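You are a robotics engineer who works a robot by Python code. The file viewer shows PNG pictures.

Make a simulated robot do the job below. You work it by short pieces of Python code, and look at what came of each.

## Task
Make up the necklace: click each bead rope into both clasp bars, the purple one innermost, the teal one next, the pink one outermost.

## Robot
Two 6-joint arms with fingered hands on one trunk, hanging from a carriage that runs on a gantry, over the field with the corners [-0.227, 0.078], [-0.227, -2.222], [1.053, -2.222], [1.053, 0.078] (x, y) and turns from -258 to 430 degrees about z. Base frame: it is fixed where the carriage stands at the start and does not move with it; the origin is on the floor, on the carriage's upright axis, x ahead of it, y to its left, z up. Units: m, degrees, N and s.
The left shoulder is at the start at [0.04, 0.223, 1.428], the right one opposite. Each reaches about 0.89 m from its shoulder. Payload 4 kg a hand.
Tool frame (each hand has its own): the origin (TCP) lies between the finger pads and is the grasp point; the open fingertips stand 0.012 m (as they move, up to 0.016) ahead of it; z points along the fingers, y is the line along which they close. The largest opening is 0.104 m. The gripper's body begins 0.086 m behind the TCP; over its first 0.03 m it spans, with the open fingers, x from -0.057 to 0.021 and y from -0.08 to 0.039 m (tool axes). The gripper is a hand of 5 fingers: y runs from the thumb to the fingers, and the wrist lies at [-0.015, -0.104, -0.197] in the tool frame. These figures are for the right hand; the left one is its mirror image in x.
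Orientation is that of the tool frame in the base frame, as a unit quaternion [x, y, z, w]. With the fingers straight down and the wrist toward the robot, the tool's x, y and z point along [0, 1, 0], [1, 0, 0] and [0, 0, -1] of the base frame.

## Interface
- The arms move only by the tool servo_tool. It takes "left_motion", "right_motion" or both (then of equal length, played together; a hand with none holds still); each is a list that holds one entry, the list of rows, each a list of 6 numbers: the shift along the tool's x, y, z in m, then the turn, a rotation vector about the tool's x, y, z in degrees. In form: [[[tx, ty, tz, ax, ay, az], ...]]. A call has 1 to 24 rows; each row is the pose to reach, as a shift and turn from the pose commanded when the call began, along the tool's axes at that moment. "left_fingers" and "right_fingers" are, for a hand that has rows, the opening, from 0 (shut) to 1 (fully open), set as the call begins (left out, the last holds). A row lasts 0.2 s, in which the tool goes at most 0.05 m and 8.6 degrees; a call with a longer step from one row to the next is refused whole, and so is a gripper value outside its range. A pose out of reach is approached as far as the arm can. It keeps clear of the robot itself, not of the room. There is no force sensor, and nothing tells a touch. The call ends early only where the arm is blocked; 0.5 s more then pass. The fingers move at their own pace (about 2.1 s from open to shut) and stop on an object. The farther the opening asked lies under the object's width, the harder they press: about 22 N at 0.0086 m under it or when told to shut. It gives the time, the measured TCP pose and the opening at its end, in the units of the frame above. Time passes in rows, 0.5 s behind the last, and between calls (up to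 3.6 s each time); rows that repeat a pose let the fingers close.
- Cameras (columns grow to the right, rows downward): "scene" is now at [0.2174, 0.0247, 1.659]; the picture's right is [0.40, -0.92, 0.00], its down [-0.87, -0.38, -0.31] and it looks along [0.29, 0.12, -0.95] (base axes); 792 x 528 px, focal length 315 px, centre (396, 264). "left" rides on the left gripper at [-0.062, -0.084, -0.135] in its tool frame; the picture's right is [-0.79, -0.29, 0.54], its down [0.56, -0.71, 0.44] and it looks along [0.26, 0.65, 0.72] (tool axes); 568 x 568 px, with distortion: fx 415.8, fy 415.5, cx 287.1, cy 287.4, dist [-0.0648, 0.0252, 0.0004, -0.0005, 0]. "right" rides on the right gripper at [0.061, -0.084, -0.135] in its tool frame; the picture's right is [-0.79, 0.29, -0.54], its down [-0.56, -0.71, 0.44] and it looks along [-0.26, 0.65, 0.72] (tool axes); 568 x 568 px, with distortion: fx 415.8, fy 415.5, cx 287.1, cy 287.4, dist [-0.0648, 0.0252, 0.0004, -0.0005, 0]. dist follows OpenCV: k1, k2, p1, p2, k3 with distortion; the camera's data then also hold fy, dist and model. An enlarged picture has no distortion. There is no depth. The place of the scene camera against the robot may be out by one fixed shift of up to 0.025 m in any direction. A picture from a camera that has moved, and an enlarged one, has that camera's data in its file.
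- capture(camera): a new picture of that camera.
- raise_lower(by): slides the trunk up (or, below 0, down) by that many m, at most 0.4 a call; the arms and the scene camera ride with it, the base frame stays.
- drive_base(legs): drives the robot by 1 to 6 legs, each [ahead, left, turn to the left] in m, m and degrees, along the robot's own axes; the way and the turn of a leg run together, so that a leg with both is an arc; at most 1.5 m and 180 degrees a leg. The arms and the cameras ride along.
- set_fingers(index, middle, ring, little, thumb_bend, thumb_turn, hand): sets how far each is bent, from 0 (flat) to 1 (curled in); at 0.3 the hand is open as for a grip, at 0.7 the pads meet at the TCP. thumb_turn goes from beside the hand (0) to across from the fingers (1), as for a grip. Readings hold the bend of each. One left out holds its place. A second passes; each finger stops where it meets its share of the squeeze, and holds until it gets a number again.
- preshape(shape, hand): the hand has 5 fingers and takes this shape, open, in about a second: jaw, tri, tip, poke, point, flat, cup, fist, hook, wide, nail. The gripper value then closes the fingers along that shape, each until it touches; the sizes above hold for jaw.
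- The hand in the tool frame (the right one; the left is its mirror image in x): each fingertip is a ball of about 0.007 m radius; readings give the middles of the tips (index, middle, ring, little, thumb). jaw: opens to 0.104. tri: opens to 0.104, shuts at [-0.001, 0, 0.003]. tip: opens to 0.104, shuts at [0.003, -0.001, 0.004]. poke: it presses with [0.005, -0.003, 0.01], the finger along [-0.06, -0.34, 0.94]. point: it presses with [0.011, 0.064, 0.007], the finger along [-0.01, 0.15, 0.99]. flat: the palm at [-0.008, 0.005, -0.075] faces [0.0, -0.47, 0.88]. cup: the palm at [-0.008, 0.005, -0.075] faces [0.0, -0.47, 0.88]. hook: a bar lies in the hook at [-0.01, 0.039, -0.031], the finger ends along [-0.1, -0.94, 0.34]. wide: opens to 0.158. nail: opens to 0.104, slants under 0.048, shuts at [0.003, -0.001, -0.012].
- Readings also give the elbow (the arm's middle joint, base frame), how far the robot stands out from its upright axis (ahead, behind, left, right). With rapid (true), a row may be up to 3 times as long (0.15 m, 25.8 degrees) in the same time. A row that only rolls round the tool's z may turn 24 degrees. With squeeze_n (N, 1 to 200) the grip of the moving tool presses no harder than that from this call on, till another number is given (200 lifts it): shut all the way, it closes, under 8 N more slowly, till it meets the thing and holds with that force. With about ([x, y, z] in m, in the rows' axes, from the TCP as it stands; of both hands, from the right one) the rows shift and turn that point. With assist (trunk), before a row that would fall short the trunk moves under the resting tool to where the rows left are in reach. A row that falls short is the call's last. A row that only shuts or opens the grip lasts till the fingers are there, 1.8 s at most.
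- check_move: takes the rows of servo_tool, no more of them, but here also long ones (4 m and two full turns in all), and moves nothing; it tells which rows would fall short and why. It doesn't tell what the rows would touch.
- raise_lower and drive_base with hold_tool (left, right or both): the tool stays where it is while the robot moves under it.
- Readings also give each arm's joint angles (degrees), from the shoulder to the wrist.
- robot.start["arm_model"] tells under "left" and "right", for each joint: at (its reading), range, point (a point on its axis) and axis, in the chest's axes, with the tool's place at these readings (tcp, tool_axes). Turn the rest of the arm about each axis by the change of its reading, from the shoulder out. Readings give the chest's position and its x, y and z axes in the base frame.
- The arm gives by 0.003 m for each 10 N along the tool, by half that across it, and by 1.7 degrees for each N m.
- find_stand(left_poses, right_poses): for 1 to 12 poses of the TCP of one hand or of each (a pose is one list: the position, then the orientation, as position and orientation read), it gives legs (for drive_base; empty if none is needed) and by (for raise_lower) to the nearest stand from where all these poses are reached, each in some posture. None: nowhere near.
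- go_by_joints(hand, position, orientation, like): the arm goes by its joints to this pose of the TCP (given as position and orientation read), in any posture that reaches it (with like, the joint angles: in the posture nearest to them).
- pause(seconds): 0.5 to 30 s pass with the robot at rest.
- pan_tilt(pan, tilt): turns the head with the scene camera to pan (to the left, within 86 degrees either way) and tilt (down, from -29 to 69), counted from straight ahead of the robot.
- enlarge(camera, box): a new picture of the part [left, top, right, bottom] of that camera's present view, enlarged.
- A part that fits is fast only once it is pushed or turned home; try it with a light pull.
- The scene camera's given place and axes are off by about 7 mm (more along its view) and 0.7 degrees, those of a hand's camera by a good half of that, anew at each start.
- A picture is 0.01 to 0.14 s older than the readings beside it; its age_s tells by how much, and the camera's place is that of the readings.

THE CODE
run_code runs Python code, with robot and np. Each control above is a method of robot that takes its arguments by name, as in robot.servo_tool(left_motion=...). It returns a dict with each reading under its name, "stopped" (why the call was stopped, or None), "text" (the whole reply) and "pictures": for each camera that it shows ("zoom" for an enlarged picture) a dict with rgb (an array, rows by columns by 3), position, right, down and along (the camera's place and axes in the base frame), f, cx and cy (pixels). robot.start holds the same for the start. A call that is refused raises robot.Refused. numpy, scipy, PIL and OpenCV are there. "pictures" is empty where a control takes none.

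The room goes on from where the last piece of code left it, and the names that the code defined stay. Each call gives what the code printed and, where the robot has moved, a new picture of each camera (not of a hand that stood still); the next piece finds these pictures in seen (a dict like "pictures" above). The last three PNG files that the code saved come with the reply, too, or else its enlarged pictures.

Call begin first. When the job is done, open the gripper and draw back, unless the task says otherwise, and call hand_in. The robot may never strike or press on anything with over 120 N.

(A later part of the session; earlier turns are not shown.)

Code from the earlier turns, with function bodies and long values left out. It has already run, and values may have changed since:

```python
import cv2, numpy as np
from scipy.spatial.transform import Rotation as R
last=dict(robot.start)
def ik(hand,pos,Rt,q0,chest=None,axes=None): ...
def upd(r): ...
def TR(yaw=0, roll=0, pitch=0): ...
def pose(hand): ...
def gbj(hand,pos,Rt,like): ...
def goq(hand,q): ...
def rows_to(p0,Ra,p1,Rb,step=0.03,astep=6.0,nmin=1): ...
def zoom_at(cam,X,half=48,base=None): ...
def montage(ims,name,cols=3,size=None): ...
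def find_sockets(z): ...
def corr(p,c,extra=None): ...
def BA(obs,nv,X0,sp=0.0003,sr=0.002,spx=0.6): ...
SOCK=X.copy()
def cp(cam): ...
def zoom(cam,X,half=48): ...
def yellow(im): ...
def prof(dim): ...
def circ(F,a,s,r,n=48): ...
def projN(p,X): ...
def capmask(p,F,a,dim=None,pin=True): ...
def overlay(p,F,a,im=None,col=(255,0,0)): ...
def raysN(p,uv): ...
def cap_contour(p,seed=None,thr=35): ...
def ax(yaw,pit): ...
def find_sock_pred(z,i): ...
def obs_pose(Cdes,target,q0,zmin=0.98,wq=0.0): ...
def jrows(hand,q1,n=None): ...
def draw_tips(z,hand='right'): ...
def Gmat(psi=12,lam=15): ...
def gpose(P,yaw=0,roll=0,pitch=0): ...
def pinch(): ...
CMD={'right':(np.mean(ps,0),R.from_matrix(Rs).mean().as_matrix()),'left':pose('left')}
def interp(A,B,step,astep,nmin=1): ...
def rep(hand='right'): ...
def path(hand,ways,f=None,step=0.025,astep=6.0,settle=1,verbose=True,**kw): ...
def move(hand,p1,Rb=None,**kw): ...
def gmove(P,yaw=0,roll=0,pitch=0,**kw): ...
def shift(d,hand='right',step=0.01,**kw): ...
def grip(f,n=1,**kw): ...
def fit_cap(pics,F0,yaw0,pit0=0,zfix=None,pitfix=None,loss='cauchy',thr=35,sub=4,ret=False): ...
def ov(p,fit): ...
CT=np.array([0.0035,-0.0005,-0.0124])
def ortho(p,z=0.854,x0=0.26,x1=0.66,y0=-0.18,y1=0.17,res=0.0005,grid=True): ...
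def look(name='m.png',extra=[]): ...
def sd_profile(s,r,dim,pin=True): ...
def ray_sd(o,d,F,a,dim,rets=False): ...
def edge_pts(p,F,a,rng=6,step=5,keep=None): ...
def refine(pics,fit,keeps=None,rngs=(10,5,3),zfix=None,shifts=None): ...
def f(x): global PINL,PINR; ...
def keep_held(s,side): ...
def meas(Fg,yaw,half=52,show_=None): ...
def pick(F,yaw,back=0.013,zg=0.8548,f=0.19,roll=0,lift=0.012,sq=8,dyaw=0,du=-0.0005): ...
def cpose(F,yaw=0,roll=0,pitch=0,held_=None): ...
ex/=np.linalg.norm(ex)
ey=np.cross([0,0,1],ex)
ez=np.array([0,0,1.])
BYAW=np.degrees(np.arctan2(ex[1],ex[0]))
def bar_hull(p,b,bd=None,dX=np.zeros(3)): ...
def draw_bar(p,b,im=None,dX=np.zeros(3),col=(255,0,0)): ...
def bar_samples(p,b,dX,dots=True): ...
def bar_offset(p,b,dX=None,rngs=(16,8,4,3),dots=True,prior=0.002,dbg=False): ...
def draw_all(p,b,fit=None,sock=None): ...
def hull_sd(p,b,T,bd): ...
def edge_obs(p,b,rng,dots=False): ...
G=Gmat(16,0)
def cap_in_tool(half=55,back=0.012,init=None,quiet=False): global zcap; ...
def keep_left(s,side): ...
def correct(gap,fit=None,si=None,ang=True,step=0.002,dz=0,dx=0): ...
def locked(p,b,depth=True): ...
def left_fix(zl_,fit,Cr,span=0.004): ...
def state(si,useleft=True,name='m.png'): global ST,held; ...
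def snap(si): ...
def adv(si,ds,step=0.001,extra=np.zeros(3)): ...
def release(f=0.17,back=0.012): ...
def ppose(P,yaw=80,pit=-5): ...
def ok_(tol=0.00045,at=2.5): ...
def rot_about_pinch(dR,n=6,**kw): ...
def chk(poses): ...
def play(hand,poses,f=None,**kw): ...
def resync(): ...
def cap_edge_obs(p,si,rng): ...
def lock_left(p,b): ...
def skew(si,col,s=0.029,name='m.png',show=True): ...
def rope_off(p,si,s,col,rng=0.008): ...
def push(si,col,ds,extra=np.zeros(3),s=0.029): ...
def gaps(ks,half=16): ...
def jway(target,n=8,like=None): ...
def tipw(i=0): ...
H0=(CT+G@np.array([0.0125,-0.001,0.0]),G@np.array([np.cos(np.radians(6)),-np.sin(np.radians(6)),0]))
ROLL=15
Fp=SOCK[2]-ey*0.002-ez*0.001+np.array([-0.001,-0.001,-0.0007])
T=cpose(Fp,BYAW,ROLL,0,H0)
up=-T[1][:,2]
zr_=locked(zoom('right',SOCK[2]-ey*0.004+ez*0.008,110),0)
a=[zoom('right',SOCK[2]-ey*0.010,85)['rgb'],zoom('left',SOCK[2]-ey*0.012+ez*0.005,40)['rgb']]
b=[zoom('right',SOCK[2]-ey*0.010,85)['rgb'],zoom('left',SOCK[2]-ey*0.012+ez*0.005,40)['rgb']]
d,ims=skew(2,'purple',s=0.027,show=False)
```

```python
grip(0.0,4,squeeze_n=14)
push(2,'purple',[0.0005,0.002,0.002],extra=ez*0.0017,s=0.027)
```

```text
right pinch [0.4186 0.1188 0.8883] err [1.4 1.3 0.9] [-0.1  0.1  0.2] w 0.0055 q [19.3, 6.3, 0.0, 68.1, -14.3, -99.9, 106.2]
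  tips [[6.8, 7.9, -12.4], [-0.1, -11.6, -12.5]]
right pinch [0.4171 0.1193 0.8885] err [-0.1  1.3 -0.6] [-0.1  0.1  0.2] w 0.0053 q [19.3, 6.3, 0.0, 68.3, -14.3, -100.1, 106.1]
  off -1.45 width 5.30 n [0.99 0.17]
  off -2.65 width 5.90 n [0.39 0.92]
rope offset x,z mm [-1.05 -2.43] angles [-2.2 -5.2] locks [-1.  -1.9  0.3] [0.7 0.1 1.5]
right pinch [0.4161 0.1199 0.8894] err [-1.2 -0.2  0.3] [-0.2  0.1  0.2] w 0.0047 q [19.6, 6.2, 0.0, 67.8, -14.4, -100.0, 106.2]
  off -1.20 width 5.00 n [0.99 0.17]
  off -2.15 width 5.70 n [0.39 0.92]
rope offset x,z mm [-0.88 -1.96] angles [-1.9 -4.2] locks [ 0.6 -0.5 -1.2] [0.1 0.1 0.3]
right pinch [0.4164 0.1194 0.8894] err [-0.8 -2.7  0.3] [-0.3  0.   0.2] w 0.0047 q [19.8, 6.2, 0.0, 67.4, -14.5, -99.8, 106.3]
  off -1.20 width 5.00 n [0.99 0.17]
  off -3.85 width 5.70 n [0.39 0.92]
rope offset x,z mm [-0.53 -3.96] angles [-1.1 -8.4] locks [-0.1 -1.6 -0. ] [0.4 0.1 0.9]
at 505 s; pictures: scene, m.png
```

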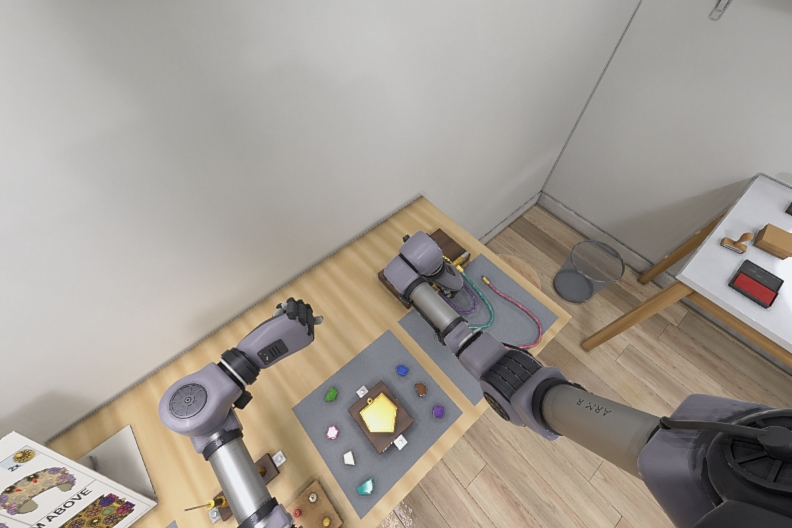

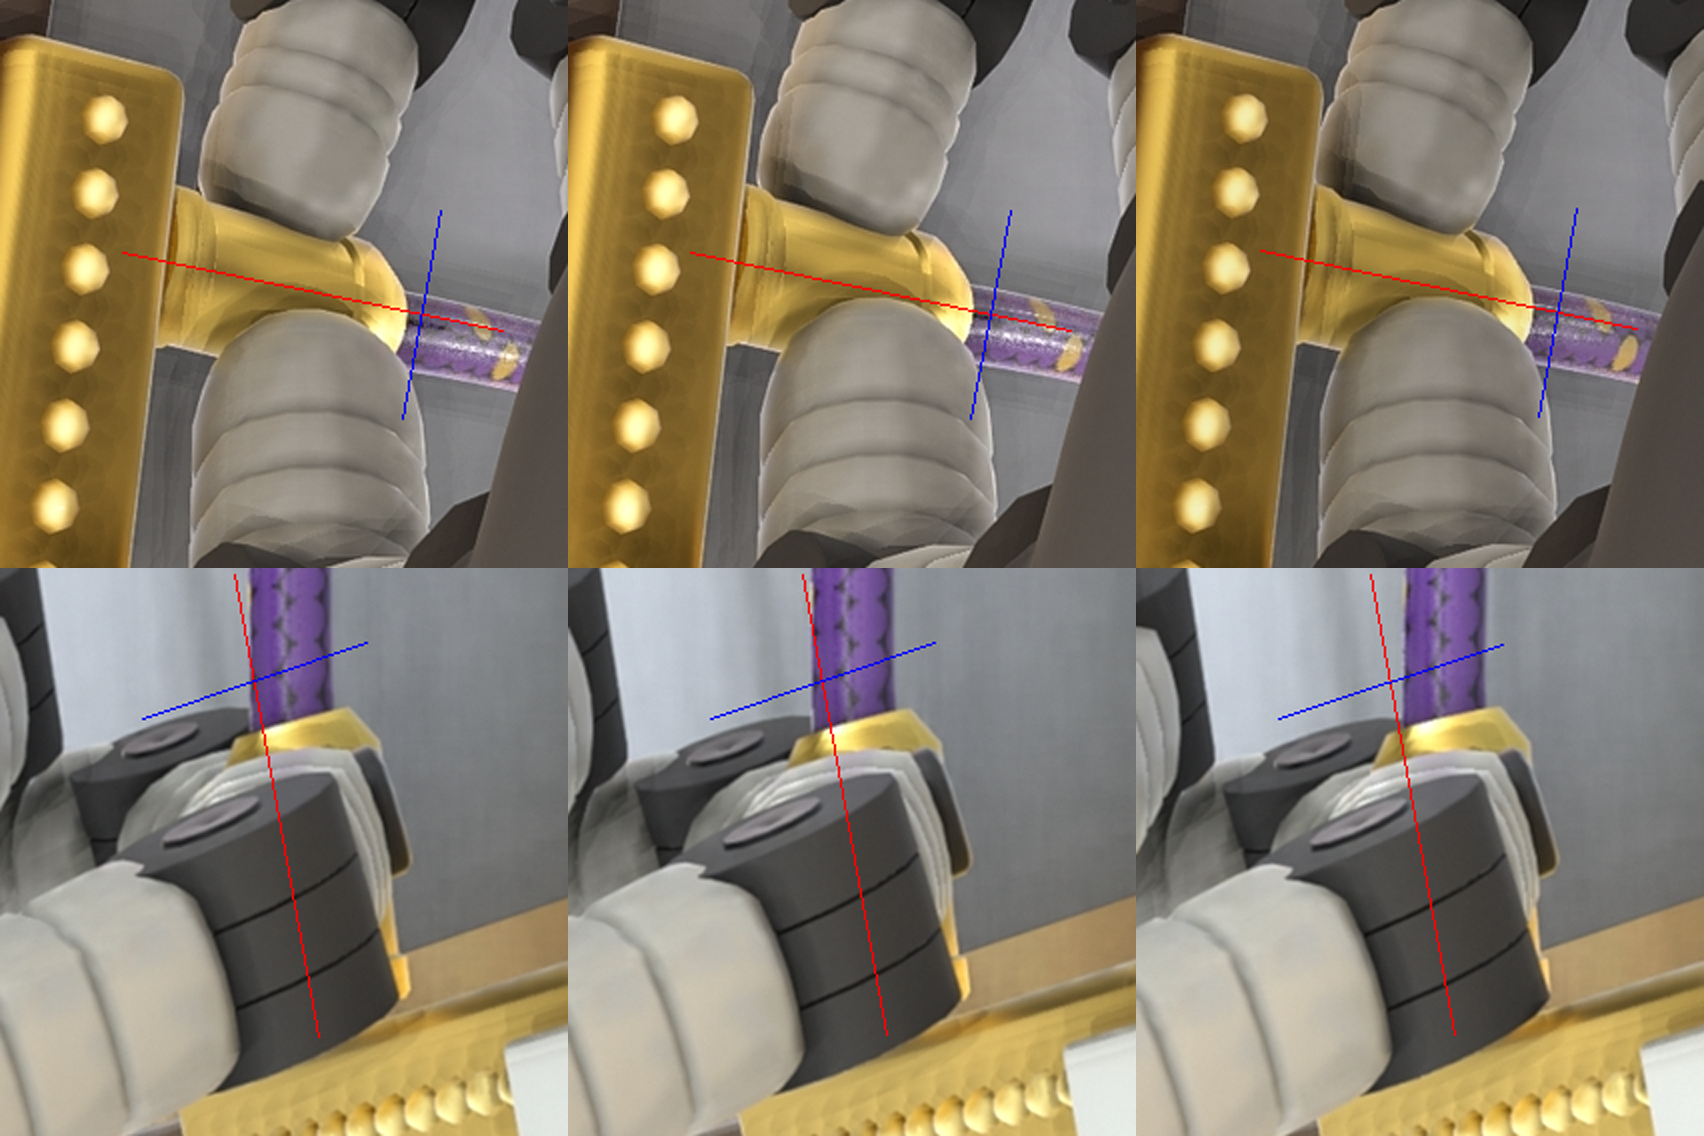

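```python
shift(-ey*0.003,step=0.0015,verbose=False)
dR=R.from_rotvec(ey*np.radians(15)).as_matrix()
print((dR@-CMD['right'][1][:,2]).round(2),(-CMD['right'][1][:,2]).round(2))
push(2,'purple',[0.0,0.002],extra=ez*0.002+ex*0.0004,s=0.027)
```

```text
[ 0.5  -0.    0.87] [ 0.26 -0.    0.97]
right pinch [0.4161 0.1189 0.8921] err [-1.5 -0.2  1. ] [-0.2  0.1  0.3] w 0.0044 q [19.4, 6.3, 0.0, 68.5, -14.3, -100.4, 106.0]
  off -0.75 width 4.70 n [0.99 0.17]
  off 0.80 width 5.60 n [0.39 0.92]
rope offset x,z mm [-0.98  1.29] angles [-2.1  2.7] locks [ 0.6 -1.9 -0.1] [0.1 0.1 0.2]
right pinch [0.4183 0.1199 0.8906] err [ 0.6 -1.2 -0.5] [-0.3  0.2  0.2] w 0.0044 q [19.7, 6.4, 0.0, 68.1, -14.3, -100.3, 106.0]
  off 0.00 width 5.20 n [0.99 0.16]
  off 0.90 width 5.60 n [0.39 0.92]
rope offset x,z mm [-0.17  1.05] angles [-0.4  2.2] locks [-1.3  0.4  0. ] [0.1 0.1 0.3]
at 507 s; pictures: scene, m.png
```

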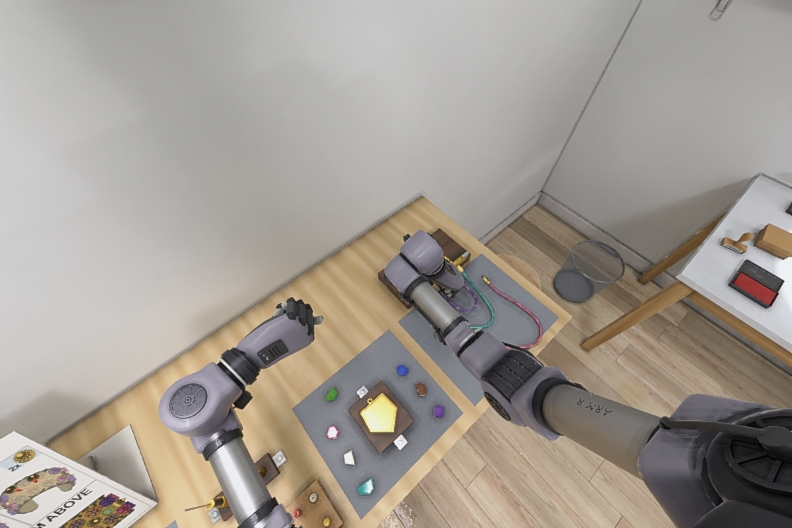

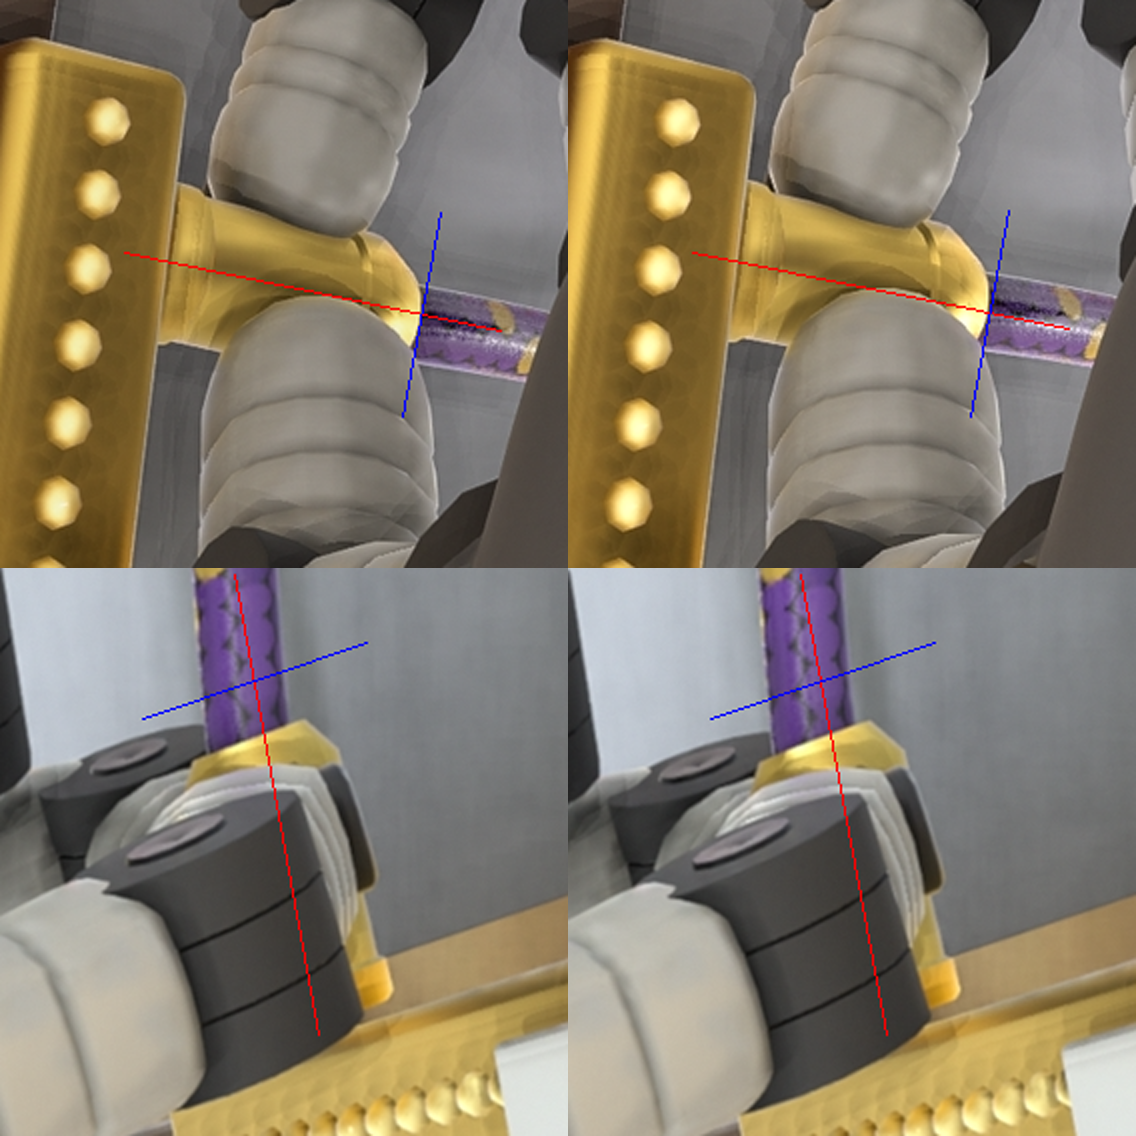

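```python
push(2,'purple',[0.0015,0.0015,0.0015],extra=-ez*0.0002,s=0.027)
```

```text
right pinch [0.4184 0.1204 0.8906] err [ 0.7 -2.2 -0.3] [-0.3  0.2  0.2] w 0.0042 q [19.9, 6.3, 0.0, 67.7, -14.4, -100.1, 106.1]
  off 0.20 width 5.40 n [0.99 0.16]
  off 0.30 width 5.80 n [0.39 0.92]
rope offset x,z mm [0.16 0.26] angles [0.3 0.5] locks [ 0.4 -1.1 -1. ] [0.1 0.1 0.2]
right pinch [0.4182 0.1226 0.8912] err [ 0.6 -1.5  0.3] [-0.3  0.   0.2] w 0.0042 q [20.2, 6.3, 0.0, 67.2, -14.4, -100.0, 106.1]
  off 0.00 width 5.40 n [0.99 0.16]
  off -0.90 width 5.80 n [0.39 0.92]
rope offset x,z mm [ 0.18 -1.05] angles [ 0.4 -2.2] locks [-1.  -1.7 -0.1] [ 0.5 -0.   1.1]
right pinch [0.4182 0.1227 0.891 ] err [ 0.6 -2.9  0.1] [-0.3  0.   0.2] w 0.0043 q [20.3, 6.3, 0.0, 67.1, -14.4, -100.0, 106.1]
  off -0.05 width 5.30 n [0.99 0.17]
  off -1.05 width 5.90 n [0.39 0.92]
rope offset x,z mm [ 0.15 -1.21] angles [ 0.3 -2.6] locks [-1.  -1.7 -0. ] [ 0.3 -0.4  0.7]
at 510 s; pictures: scene, m.png
```

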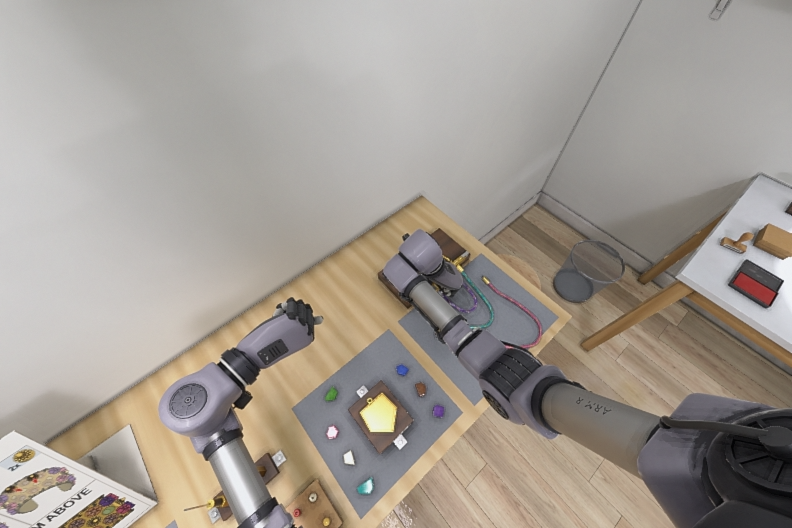

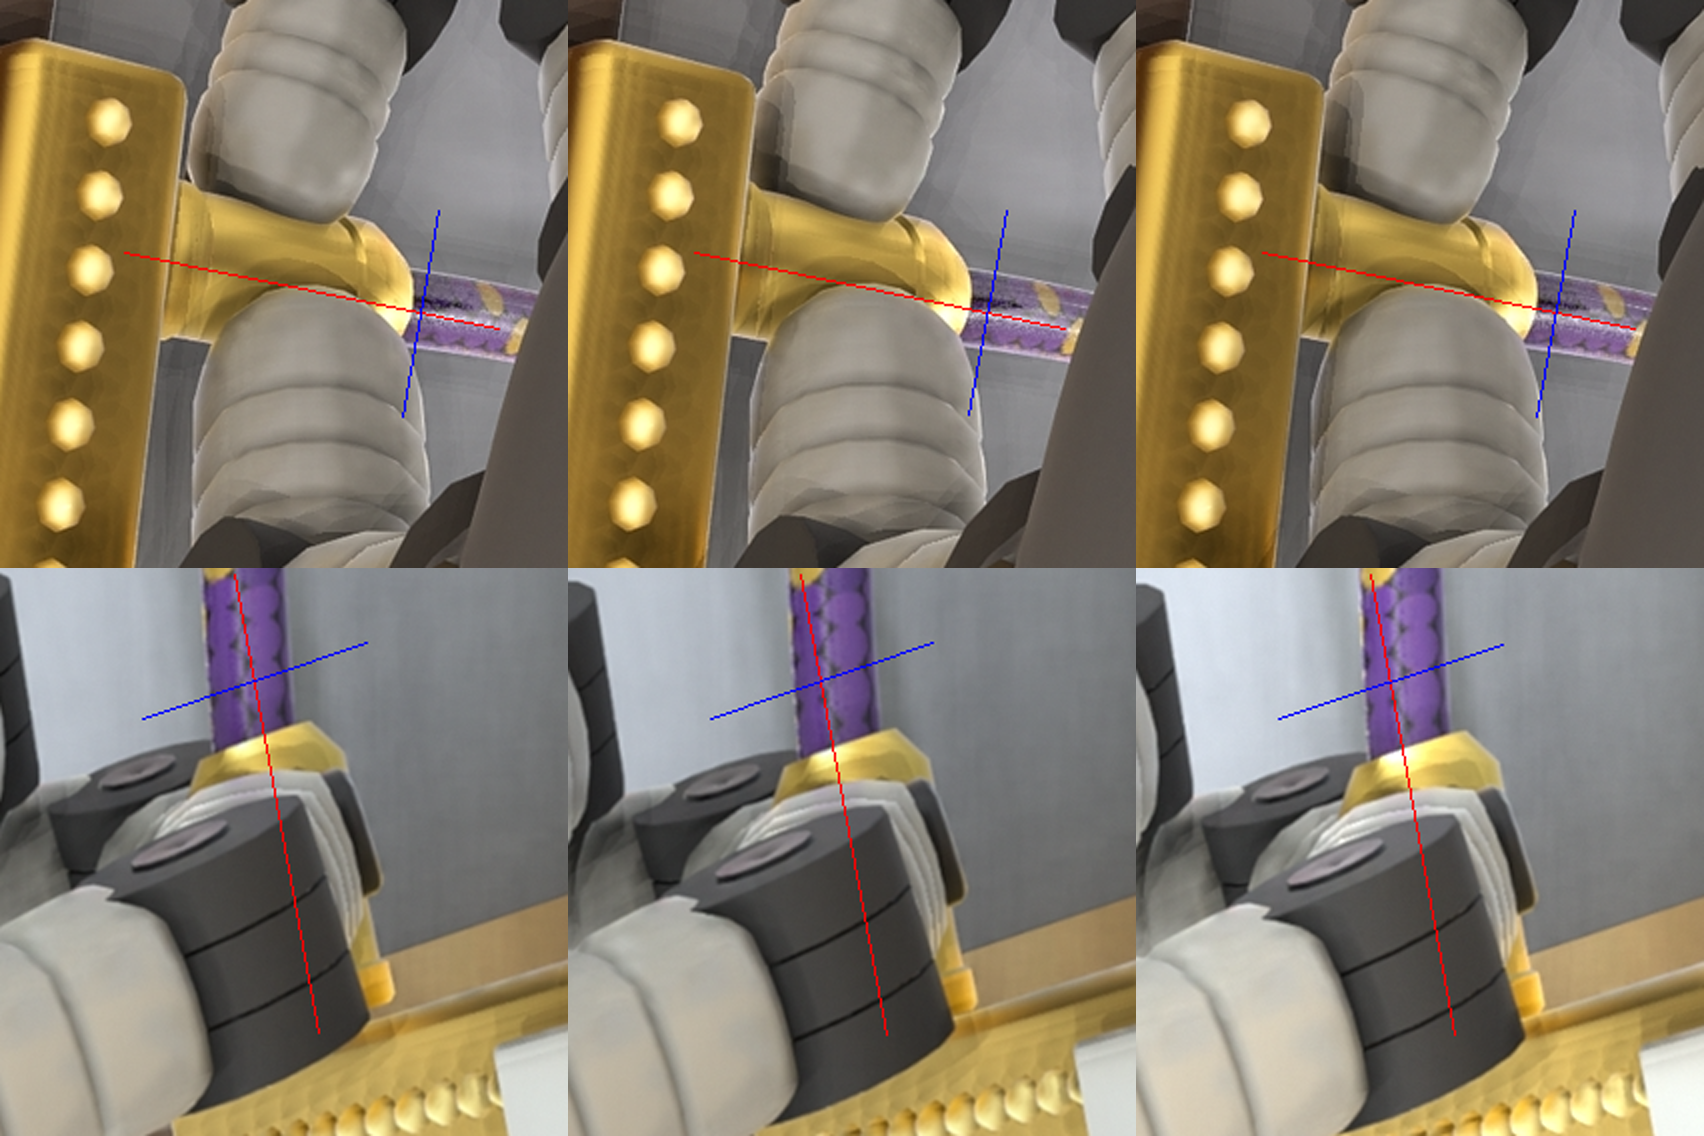

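```python
push(2,'purple',[0.0015,-0.005,-0.0025],extra=ez*0.0003,s=0.027)
```

```text
right pinch [0.4176 0.1227 0.8907] err [-0.1 -4.4 -0.5] [-0.4  0.1  0.2] w 0.0043 q [20.5, 6.2, 0.0, 66.8, -14.5, -99.9, 106.1]
  off -0.10 width 5.20 n [0.99 0.17]
  off -1.25 width 5.90 n [0.39 0.92]
rope offset x,z mm [ 0.14 -1.42] angles [ 0.3 -3. ] locks [-0.8 -1.9 -0.8] [ 0.3 -0.4  0.8]
right pinch [0.4175 0.1222 0.8912] err [-0.2  0.1  0. ] [-0.2  0.1  0.2] w 0.0043 q [20.0, 6.3, 0.0, 67.5, -14.4, -100.0, 106.0]
  off -0.20 width 5.40 n [0.99 0.17]
  off 0.00 width 5.80 n [0.39 0.92]
rope offset x,z mm [-0.22  0.09] angles [-0.5  0.2] locks [ 0.2 -1.3 -1.1] [ 0.8 -0.8  1.7]
right pinch [0.4178 0.1213 0.8913] err [0.2 1.8 0. ] [-0.   0.1  0.4] w 0.0045 q [19.6, 6.3, 0.0, 68.2, -14.4, -100.1, 106.0]
  off -0.90 width 5.60 n [0.99 0.17]
  off 0.25 width 5.70 n [0.39 0.92]
rope offset x,z mm [-1.04  0.71] angles [-2.2  1.5] locks [-0.9 -0.5  0.3] [ 0.2 -1.   0.5]
at 514 s; pictures: scene, m.png
```

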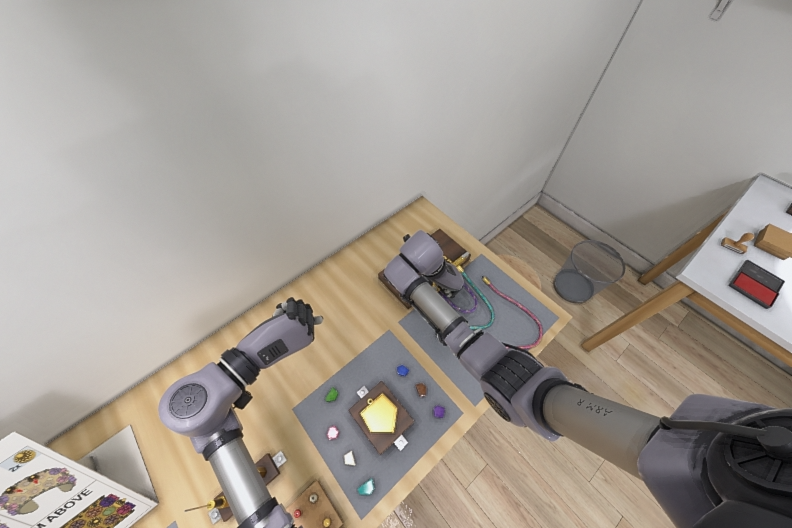

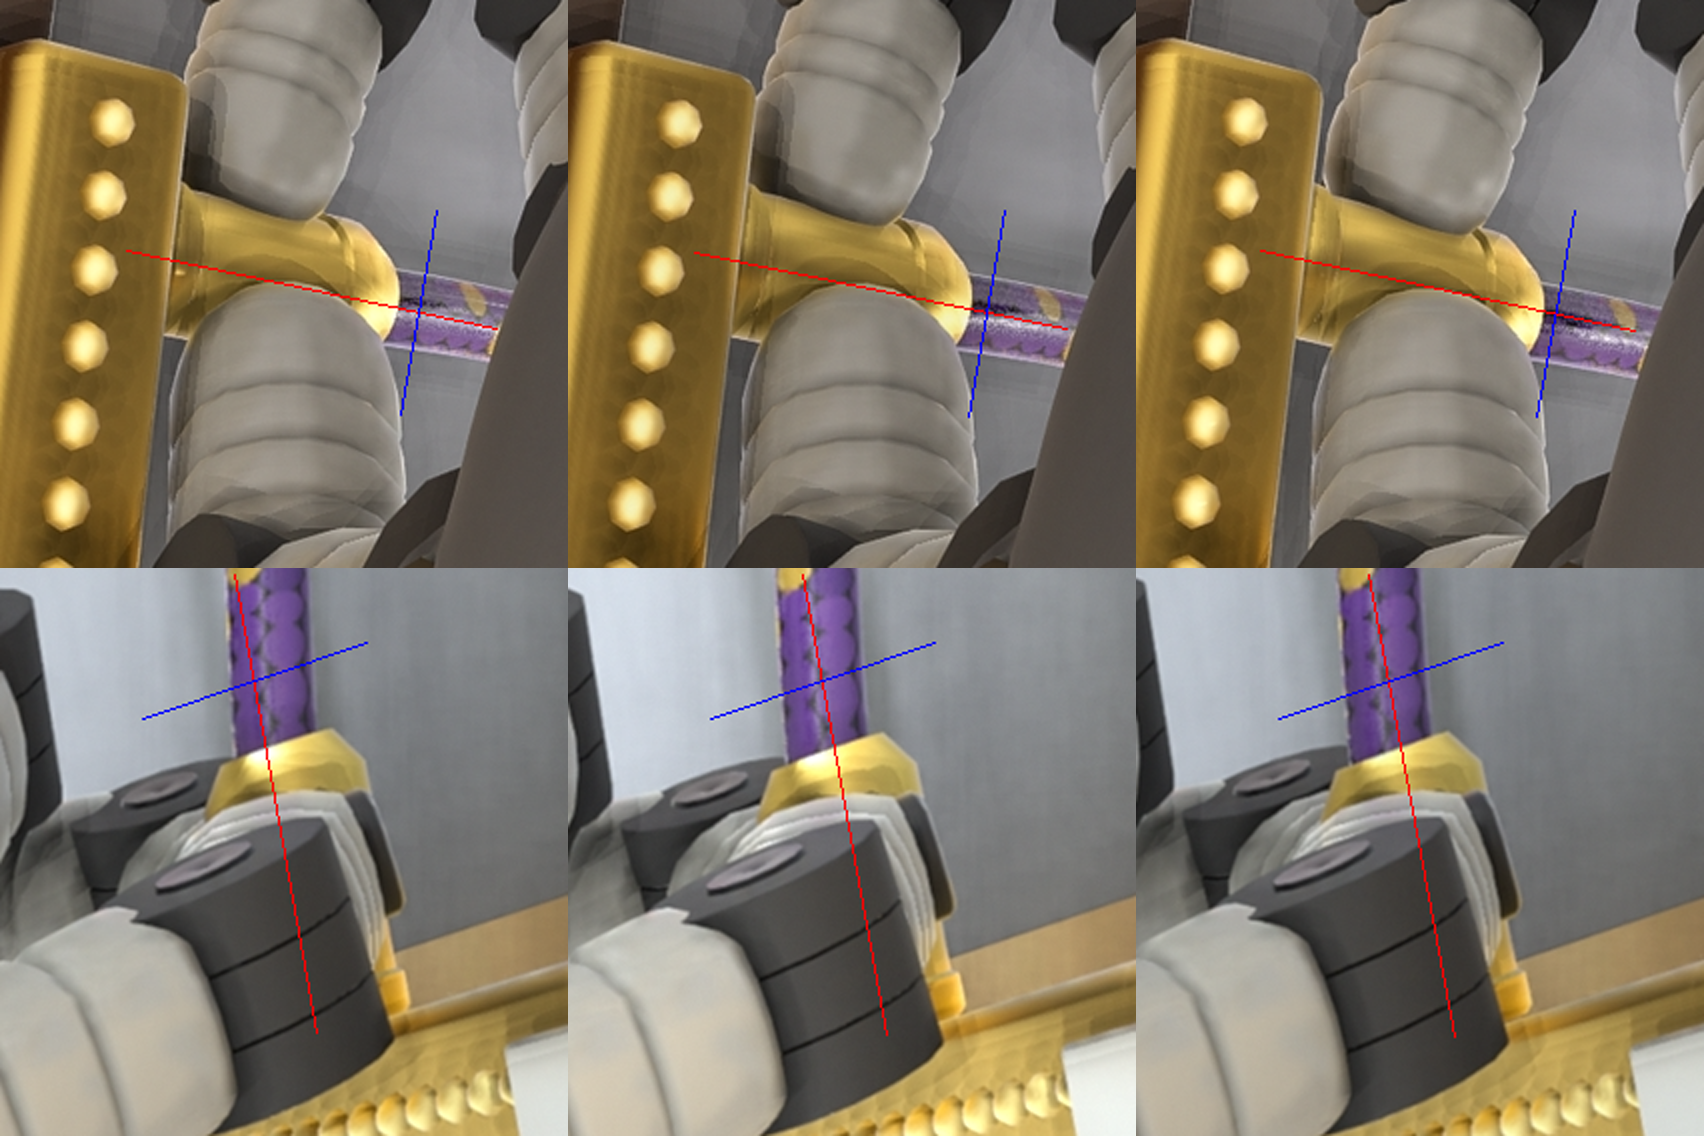

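```python
shift(ey*0.002,step=0.0012,verbose=False)
release()
A=gaps([4,3,2]);upd(robot.pause(seconds=10));B=gaps([4,3,2]);montage(A+B,'m.png',3)
```

```text
right pinch [0.4183 0.1214 0.8923] err [ 0.6 -1.6  1.1] [-0.   0.2  0.3] w 0.0196 q [20.0, 6.3, 0.0, 67.8, -14.3, -100.1, 105.9]
  tips [[6.9, 15.9, -11.3], [-0.1, -19.0, -13.1]]
right pinch [0.426  0.0936 0.9608] err [0.8 0.6 0.6] [-0.1  0.1  0.2] w 0.0194 q [15.2, 9.1, 0.0, 86.6, -12.6, -114.0, 102.5]
at 531 s; pictures: scene, right, m.png
```

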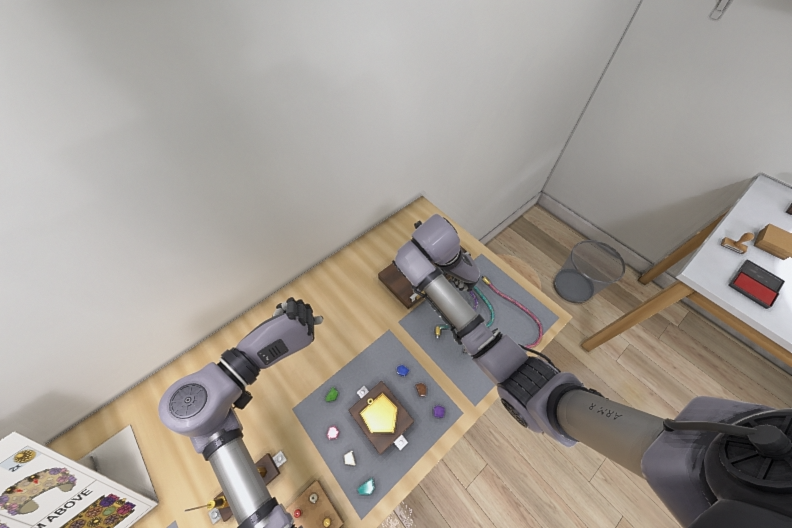

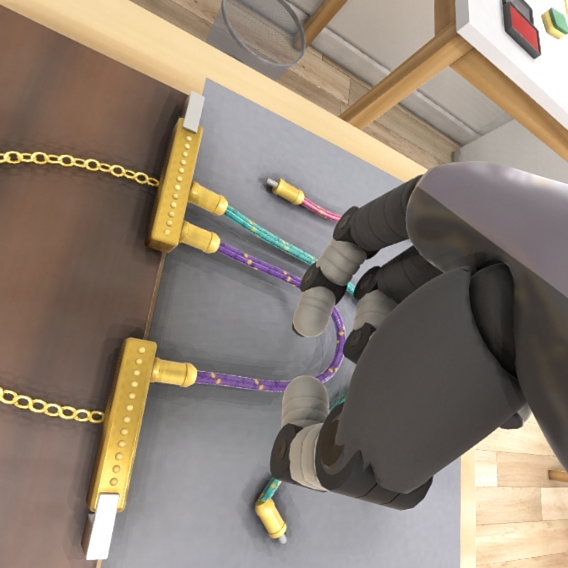

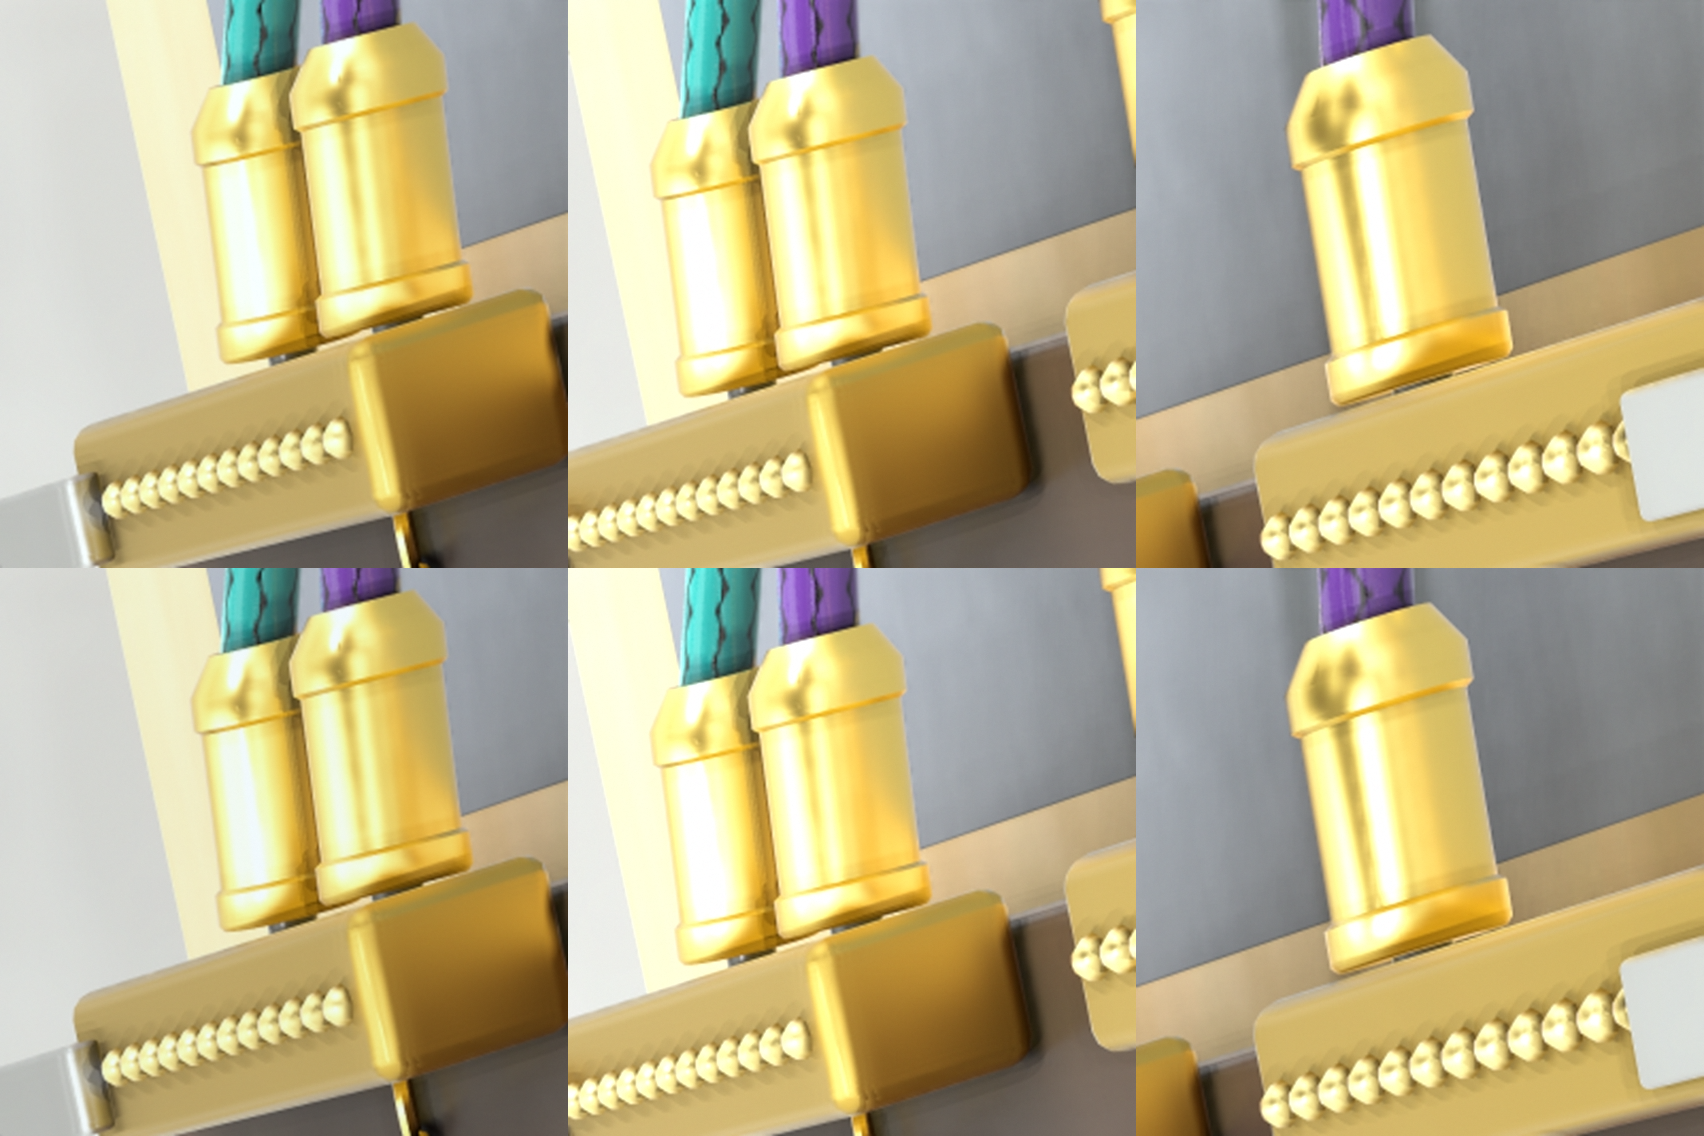

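```python
SEATED=[2,3,4]
q=last['right_joint angles']
for yaw in (0,30,60,90,110,130,140):
    for z in (0.92,0.855):
        q_,r_=ik('right',*gpose((0.347,0.043,z),yaw),q);print(yaw,z,q_,r_)
    q=q_
for roll in (10,0,-10,-15,-20):
    for k in (1,0):
        print(roll,k,ik('right',*gpose(SOCK[k]-ey*0.014,BYAW,roll),last['right_joint angles']))
```

```text
0 0.92 [   3.4   -9.     0.    87.7  -45.  -100.5  102.3] 0.0
0 0.855 [  3.8  -7.8   0.   75.4 -42.9 -91.8 110.5] 0.0
30 0.92 [ -5.5  -8.9   0.   97.4 -44.7 -82.3  76.4] 0.0
30 0.855 [ -5.2  -7.2   0.   84.9 -44.9 -73.7  85.3] 0.0
60 0.92 [-12.4  -4.4   0.  106.  -31.4 -67.7  49.1] 0.0
60 0.855 [-12.1  -3.2   0.   93.  -33.9 -57.1  57. ] 0.0
90 0.92 [-16.3   5.3   0.  112.   -7.  -60.4  20.3] 0.0
90 0.855 [-15.4   4.2   0.   99.   -9.  -48.4  22. ] 0.0
110 0.92 [-17.   13.8   0.  113.7  12.4 -59.    1.4] 0.0
110 0.855 [-15.5  10.8   0.  101.2  12.2 -48.6  -2.9] 0.0
130 0.92 [-15.6  22.    0.  113.   32.2 -60.3 -18.3] 0.0
130 0.855 [-13.6  17.4   0.  100.8  32.7 -52.7 -26.8] 0.0
140 0.92 [-14.   25.2   0.  111.6  41.4 -62.4 -28.6] 0.0
140 0.855 [-11.7  20.1   0.   99.5  41.6 -56.4 -38.2] 0.0
10 1 (array([ 17. ,   1.6,   0. ,  69.8, -24.3, -96.4, 103.8]), 0.0)
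10 0 (array([ 16.8,  -1.3,   0. ,  70.1, -26.9, -96.9, 104.6]), 0.0)
0 1 (array([ 17. ,  -1.8,   0. ,  65.2, -37. , -93.6, 108. ]), 0.0)
0 0 (array([ 16.9,  -4.5,   0. ,  65.2, -39.4, -94.2, 109. ]), 0.0)
-10 1 (array([ 17.5,  -4.2,   0. ,  58.9, -48.7, -91.5, 114.1]), 0.0)
-10 0 (array([ 17.5,  -6.8,   0. ,  58.5, -50.9, -92.3, 115.2]), 0.0)
-15 1 (array([ 18. ,  -5.1,   0. ,  55.1, -54.2, -91. , 117.7]), 0.0)
-15 0 (array([ 18.1,  -7.6,   0. ,  54.5, -56.2, -91.9, 118.9]), 0.0)
-20 1 (array([ 18.7,  -5.8,   0. ,  50.7, -59.4, -90.8, 121.8]), 0.0)
-20 0 (array([ 18.9,  -8.2,   0. ,  49.9, -61.2, -91.9, 123.1]), 0.0)
at 531 s; pictures: none, as the robot has not moved
```

```python
path('right',[gpose((0.39,0.05,0.95),30),gpose((0.365,0.045,0.94),80),gpose((0.356,0.048,0.925),128)],step=0.02,astep=7,settle=3)
print(np.array(last['right_fingertips']))
ims=[];fit=meas((0.337,0.034),130,show_=ims)
montage(ims+[zoom('left',pinch()-ez*0.03,100)['rgb']],'m.png',2)
```

```text
right pinch [0.3556 0.0488 0.9244] err [-0.4  0.8 -0.6] [ 0.  -0.1  0.1] w 0.0194 q [-15.1, 23.2, 0.0, 113.0, 31.8, -60.2, -15.7]
[[ 0.0069  0.0159 -0.0113]
 [-0.0108 -0.003  -0.0472]
 [-0.0256 -0.0066 -0.0555]
 [-0.0421 -0.0098 -0.062 ]
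 [ 0.0003 -0.017  -0.0133]]
cap (array([0.3372, 0.0312, 0.8563]), 129.79735423924333, -0.6608123639131455, 0.29)
at 536 s; pictures: scene, right, m.png
```

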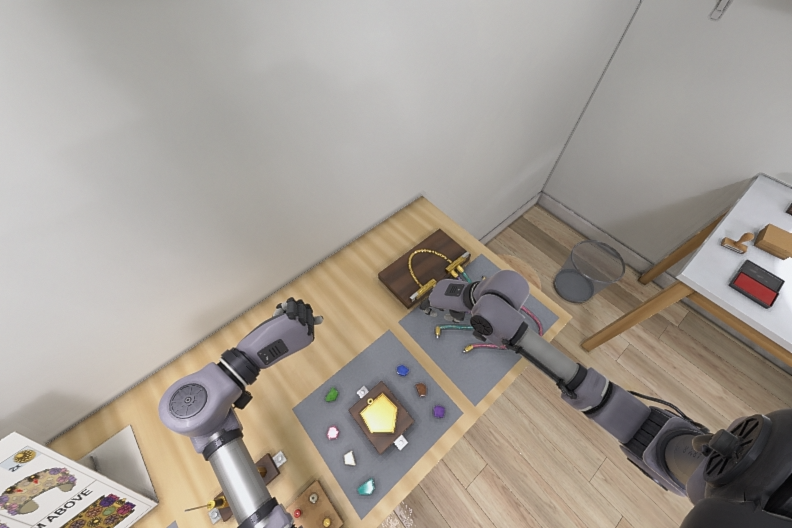

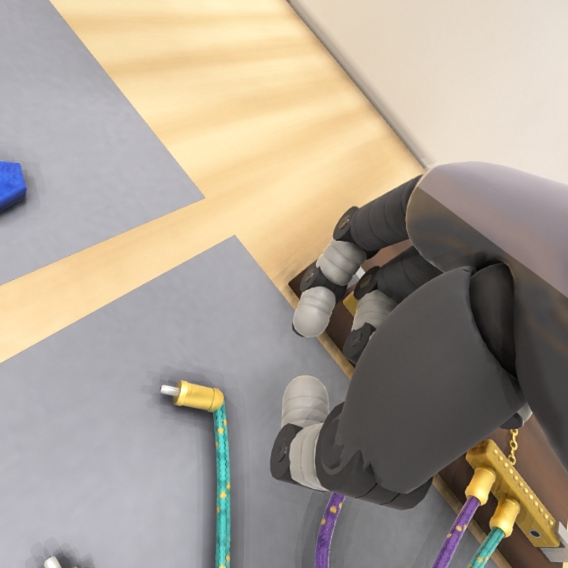

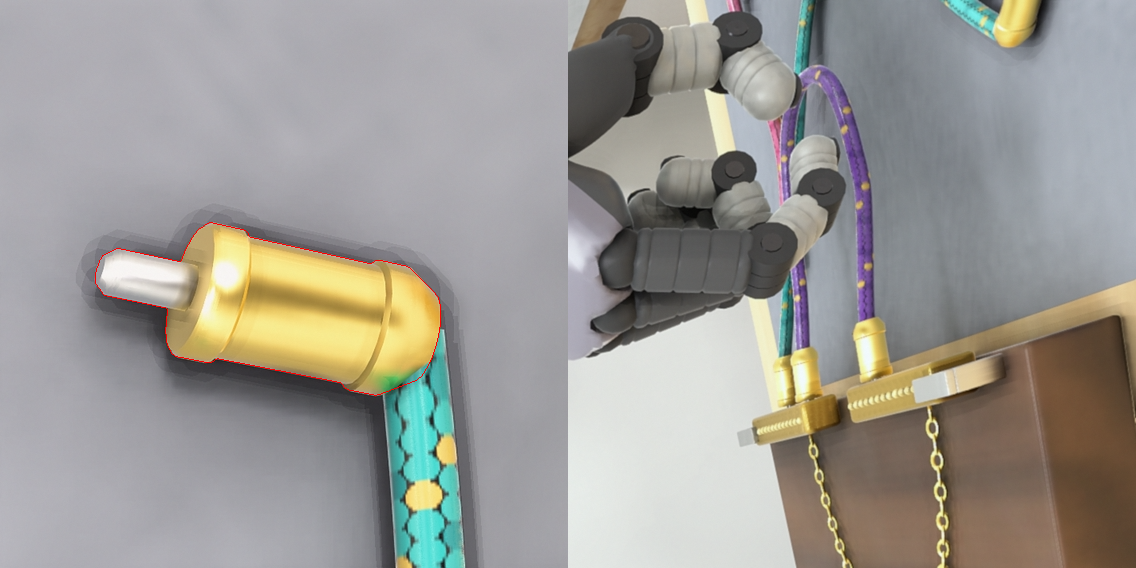

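```python
ims=pick(fit[0],fit[1],back=0.0135,f=0.18,sq=12)
im,fit,held=cap_in_tool()
montage([i['rgb'] for i in ims]+[im],'m.png',2)
```

```text
right pinch [0.349  0.0404 0.8567] err [1.1 1.  1.9] [0.1 0.  0.3] w 0.0193 q [-14.2, 17.6, 0.0, 101.8, 32.7, -52.7, -26.4]
right pinch [0.3477 0.0412 0.857 ] err [-0.2  1.8  2.2] [ 0.1 -0.1  0.3] w 0.007 q [-14.2, 17.6, 0.0, 101.8, 32.6, -52.8, -26.3]
  tips [[7.4, 8.1, -12.4], [-0.4, -13.4, -13.2]]
right pinch [0.348  0.0406 0.8668] err [0.1 1.2 0. ] [ 0.  -0.1  0.3] w 0.0047 q [-14.6, 18.3, 0.0, 103.7, 32.4, -54.0, -25.0]
  tips [[7.7, 7.4, -12.1], [-1.0, -12.4, -13.3]]
cap in grasp (a,u,down) [12.82 -2.97  2.34] yaw 8.2 pitch up -1.2 res 0.29 104 world [0.3401 0.0301 0.8644] [138.3  -1.3]
at 543 s; pictures: scene, right, m.png
```

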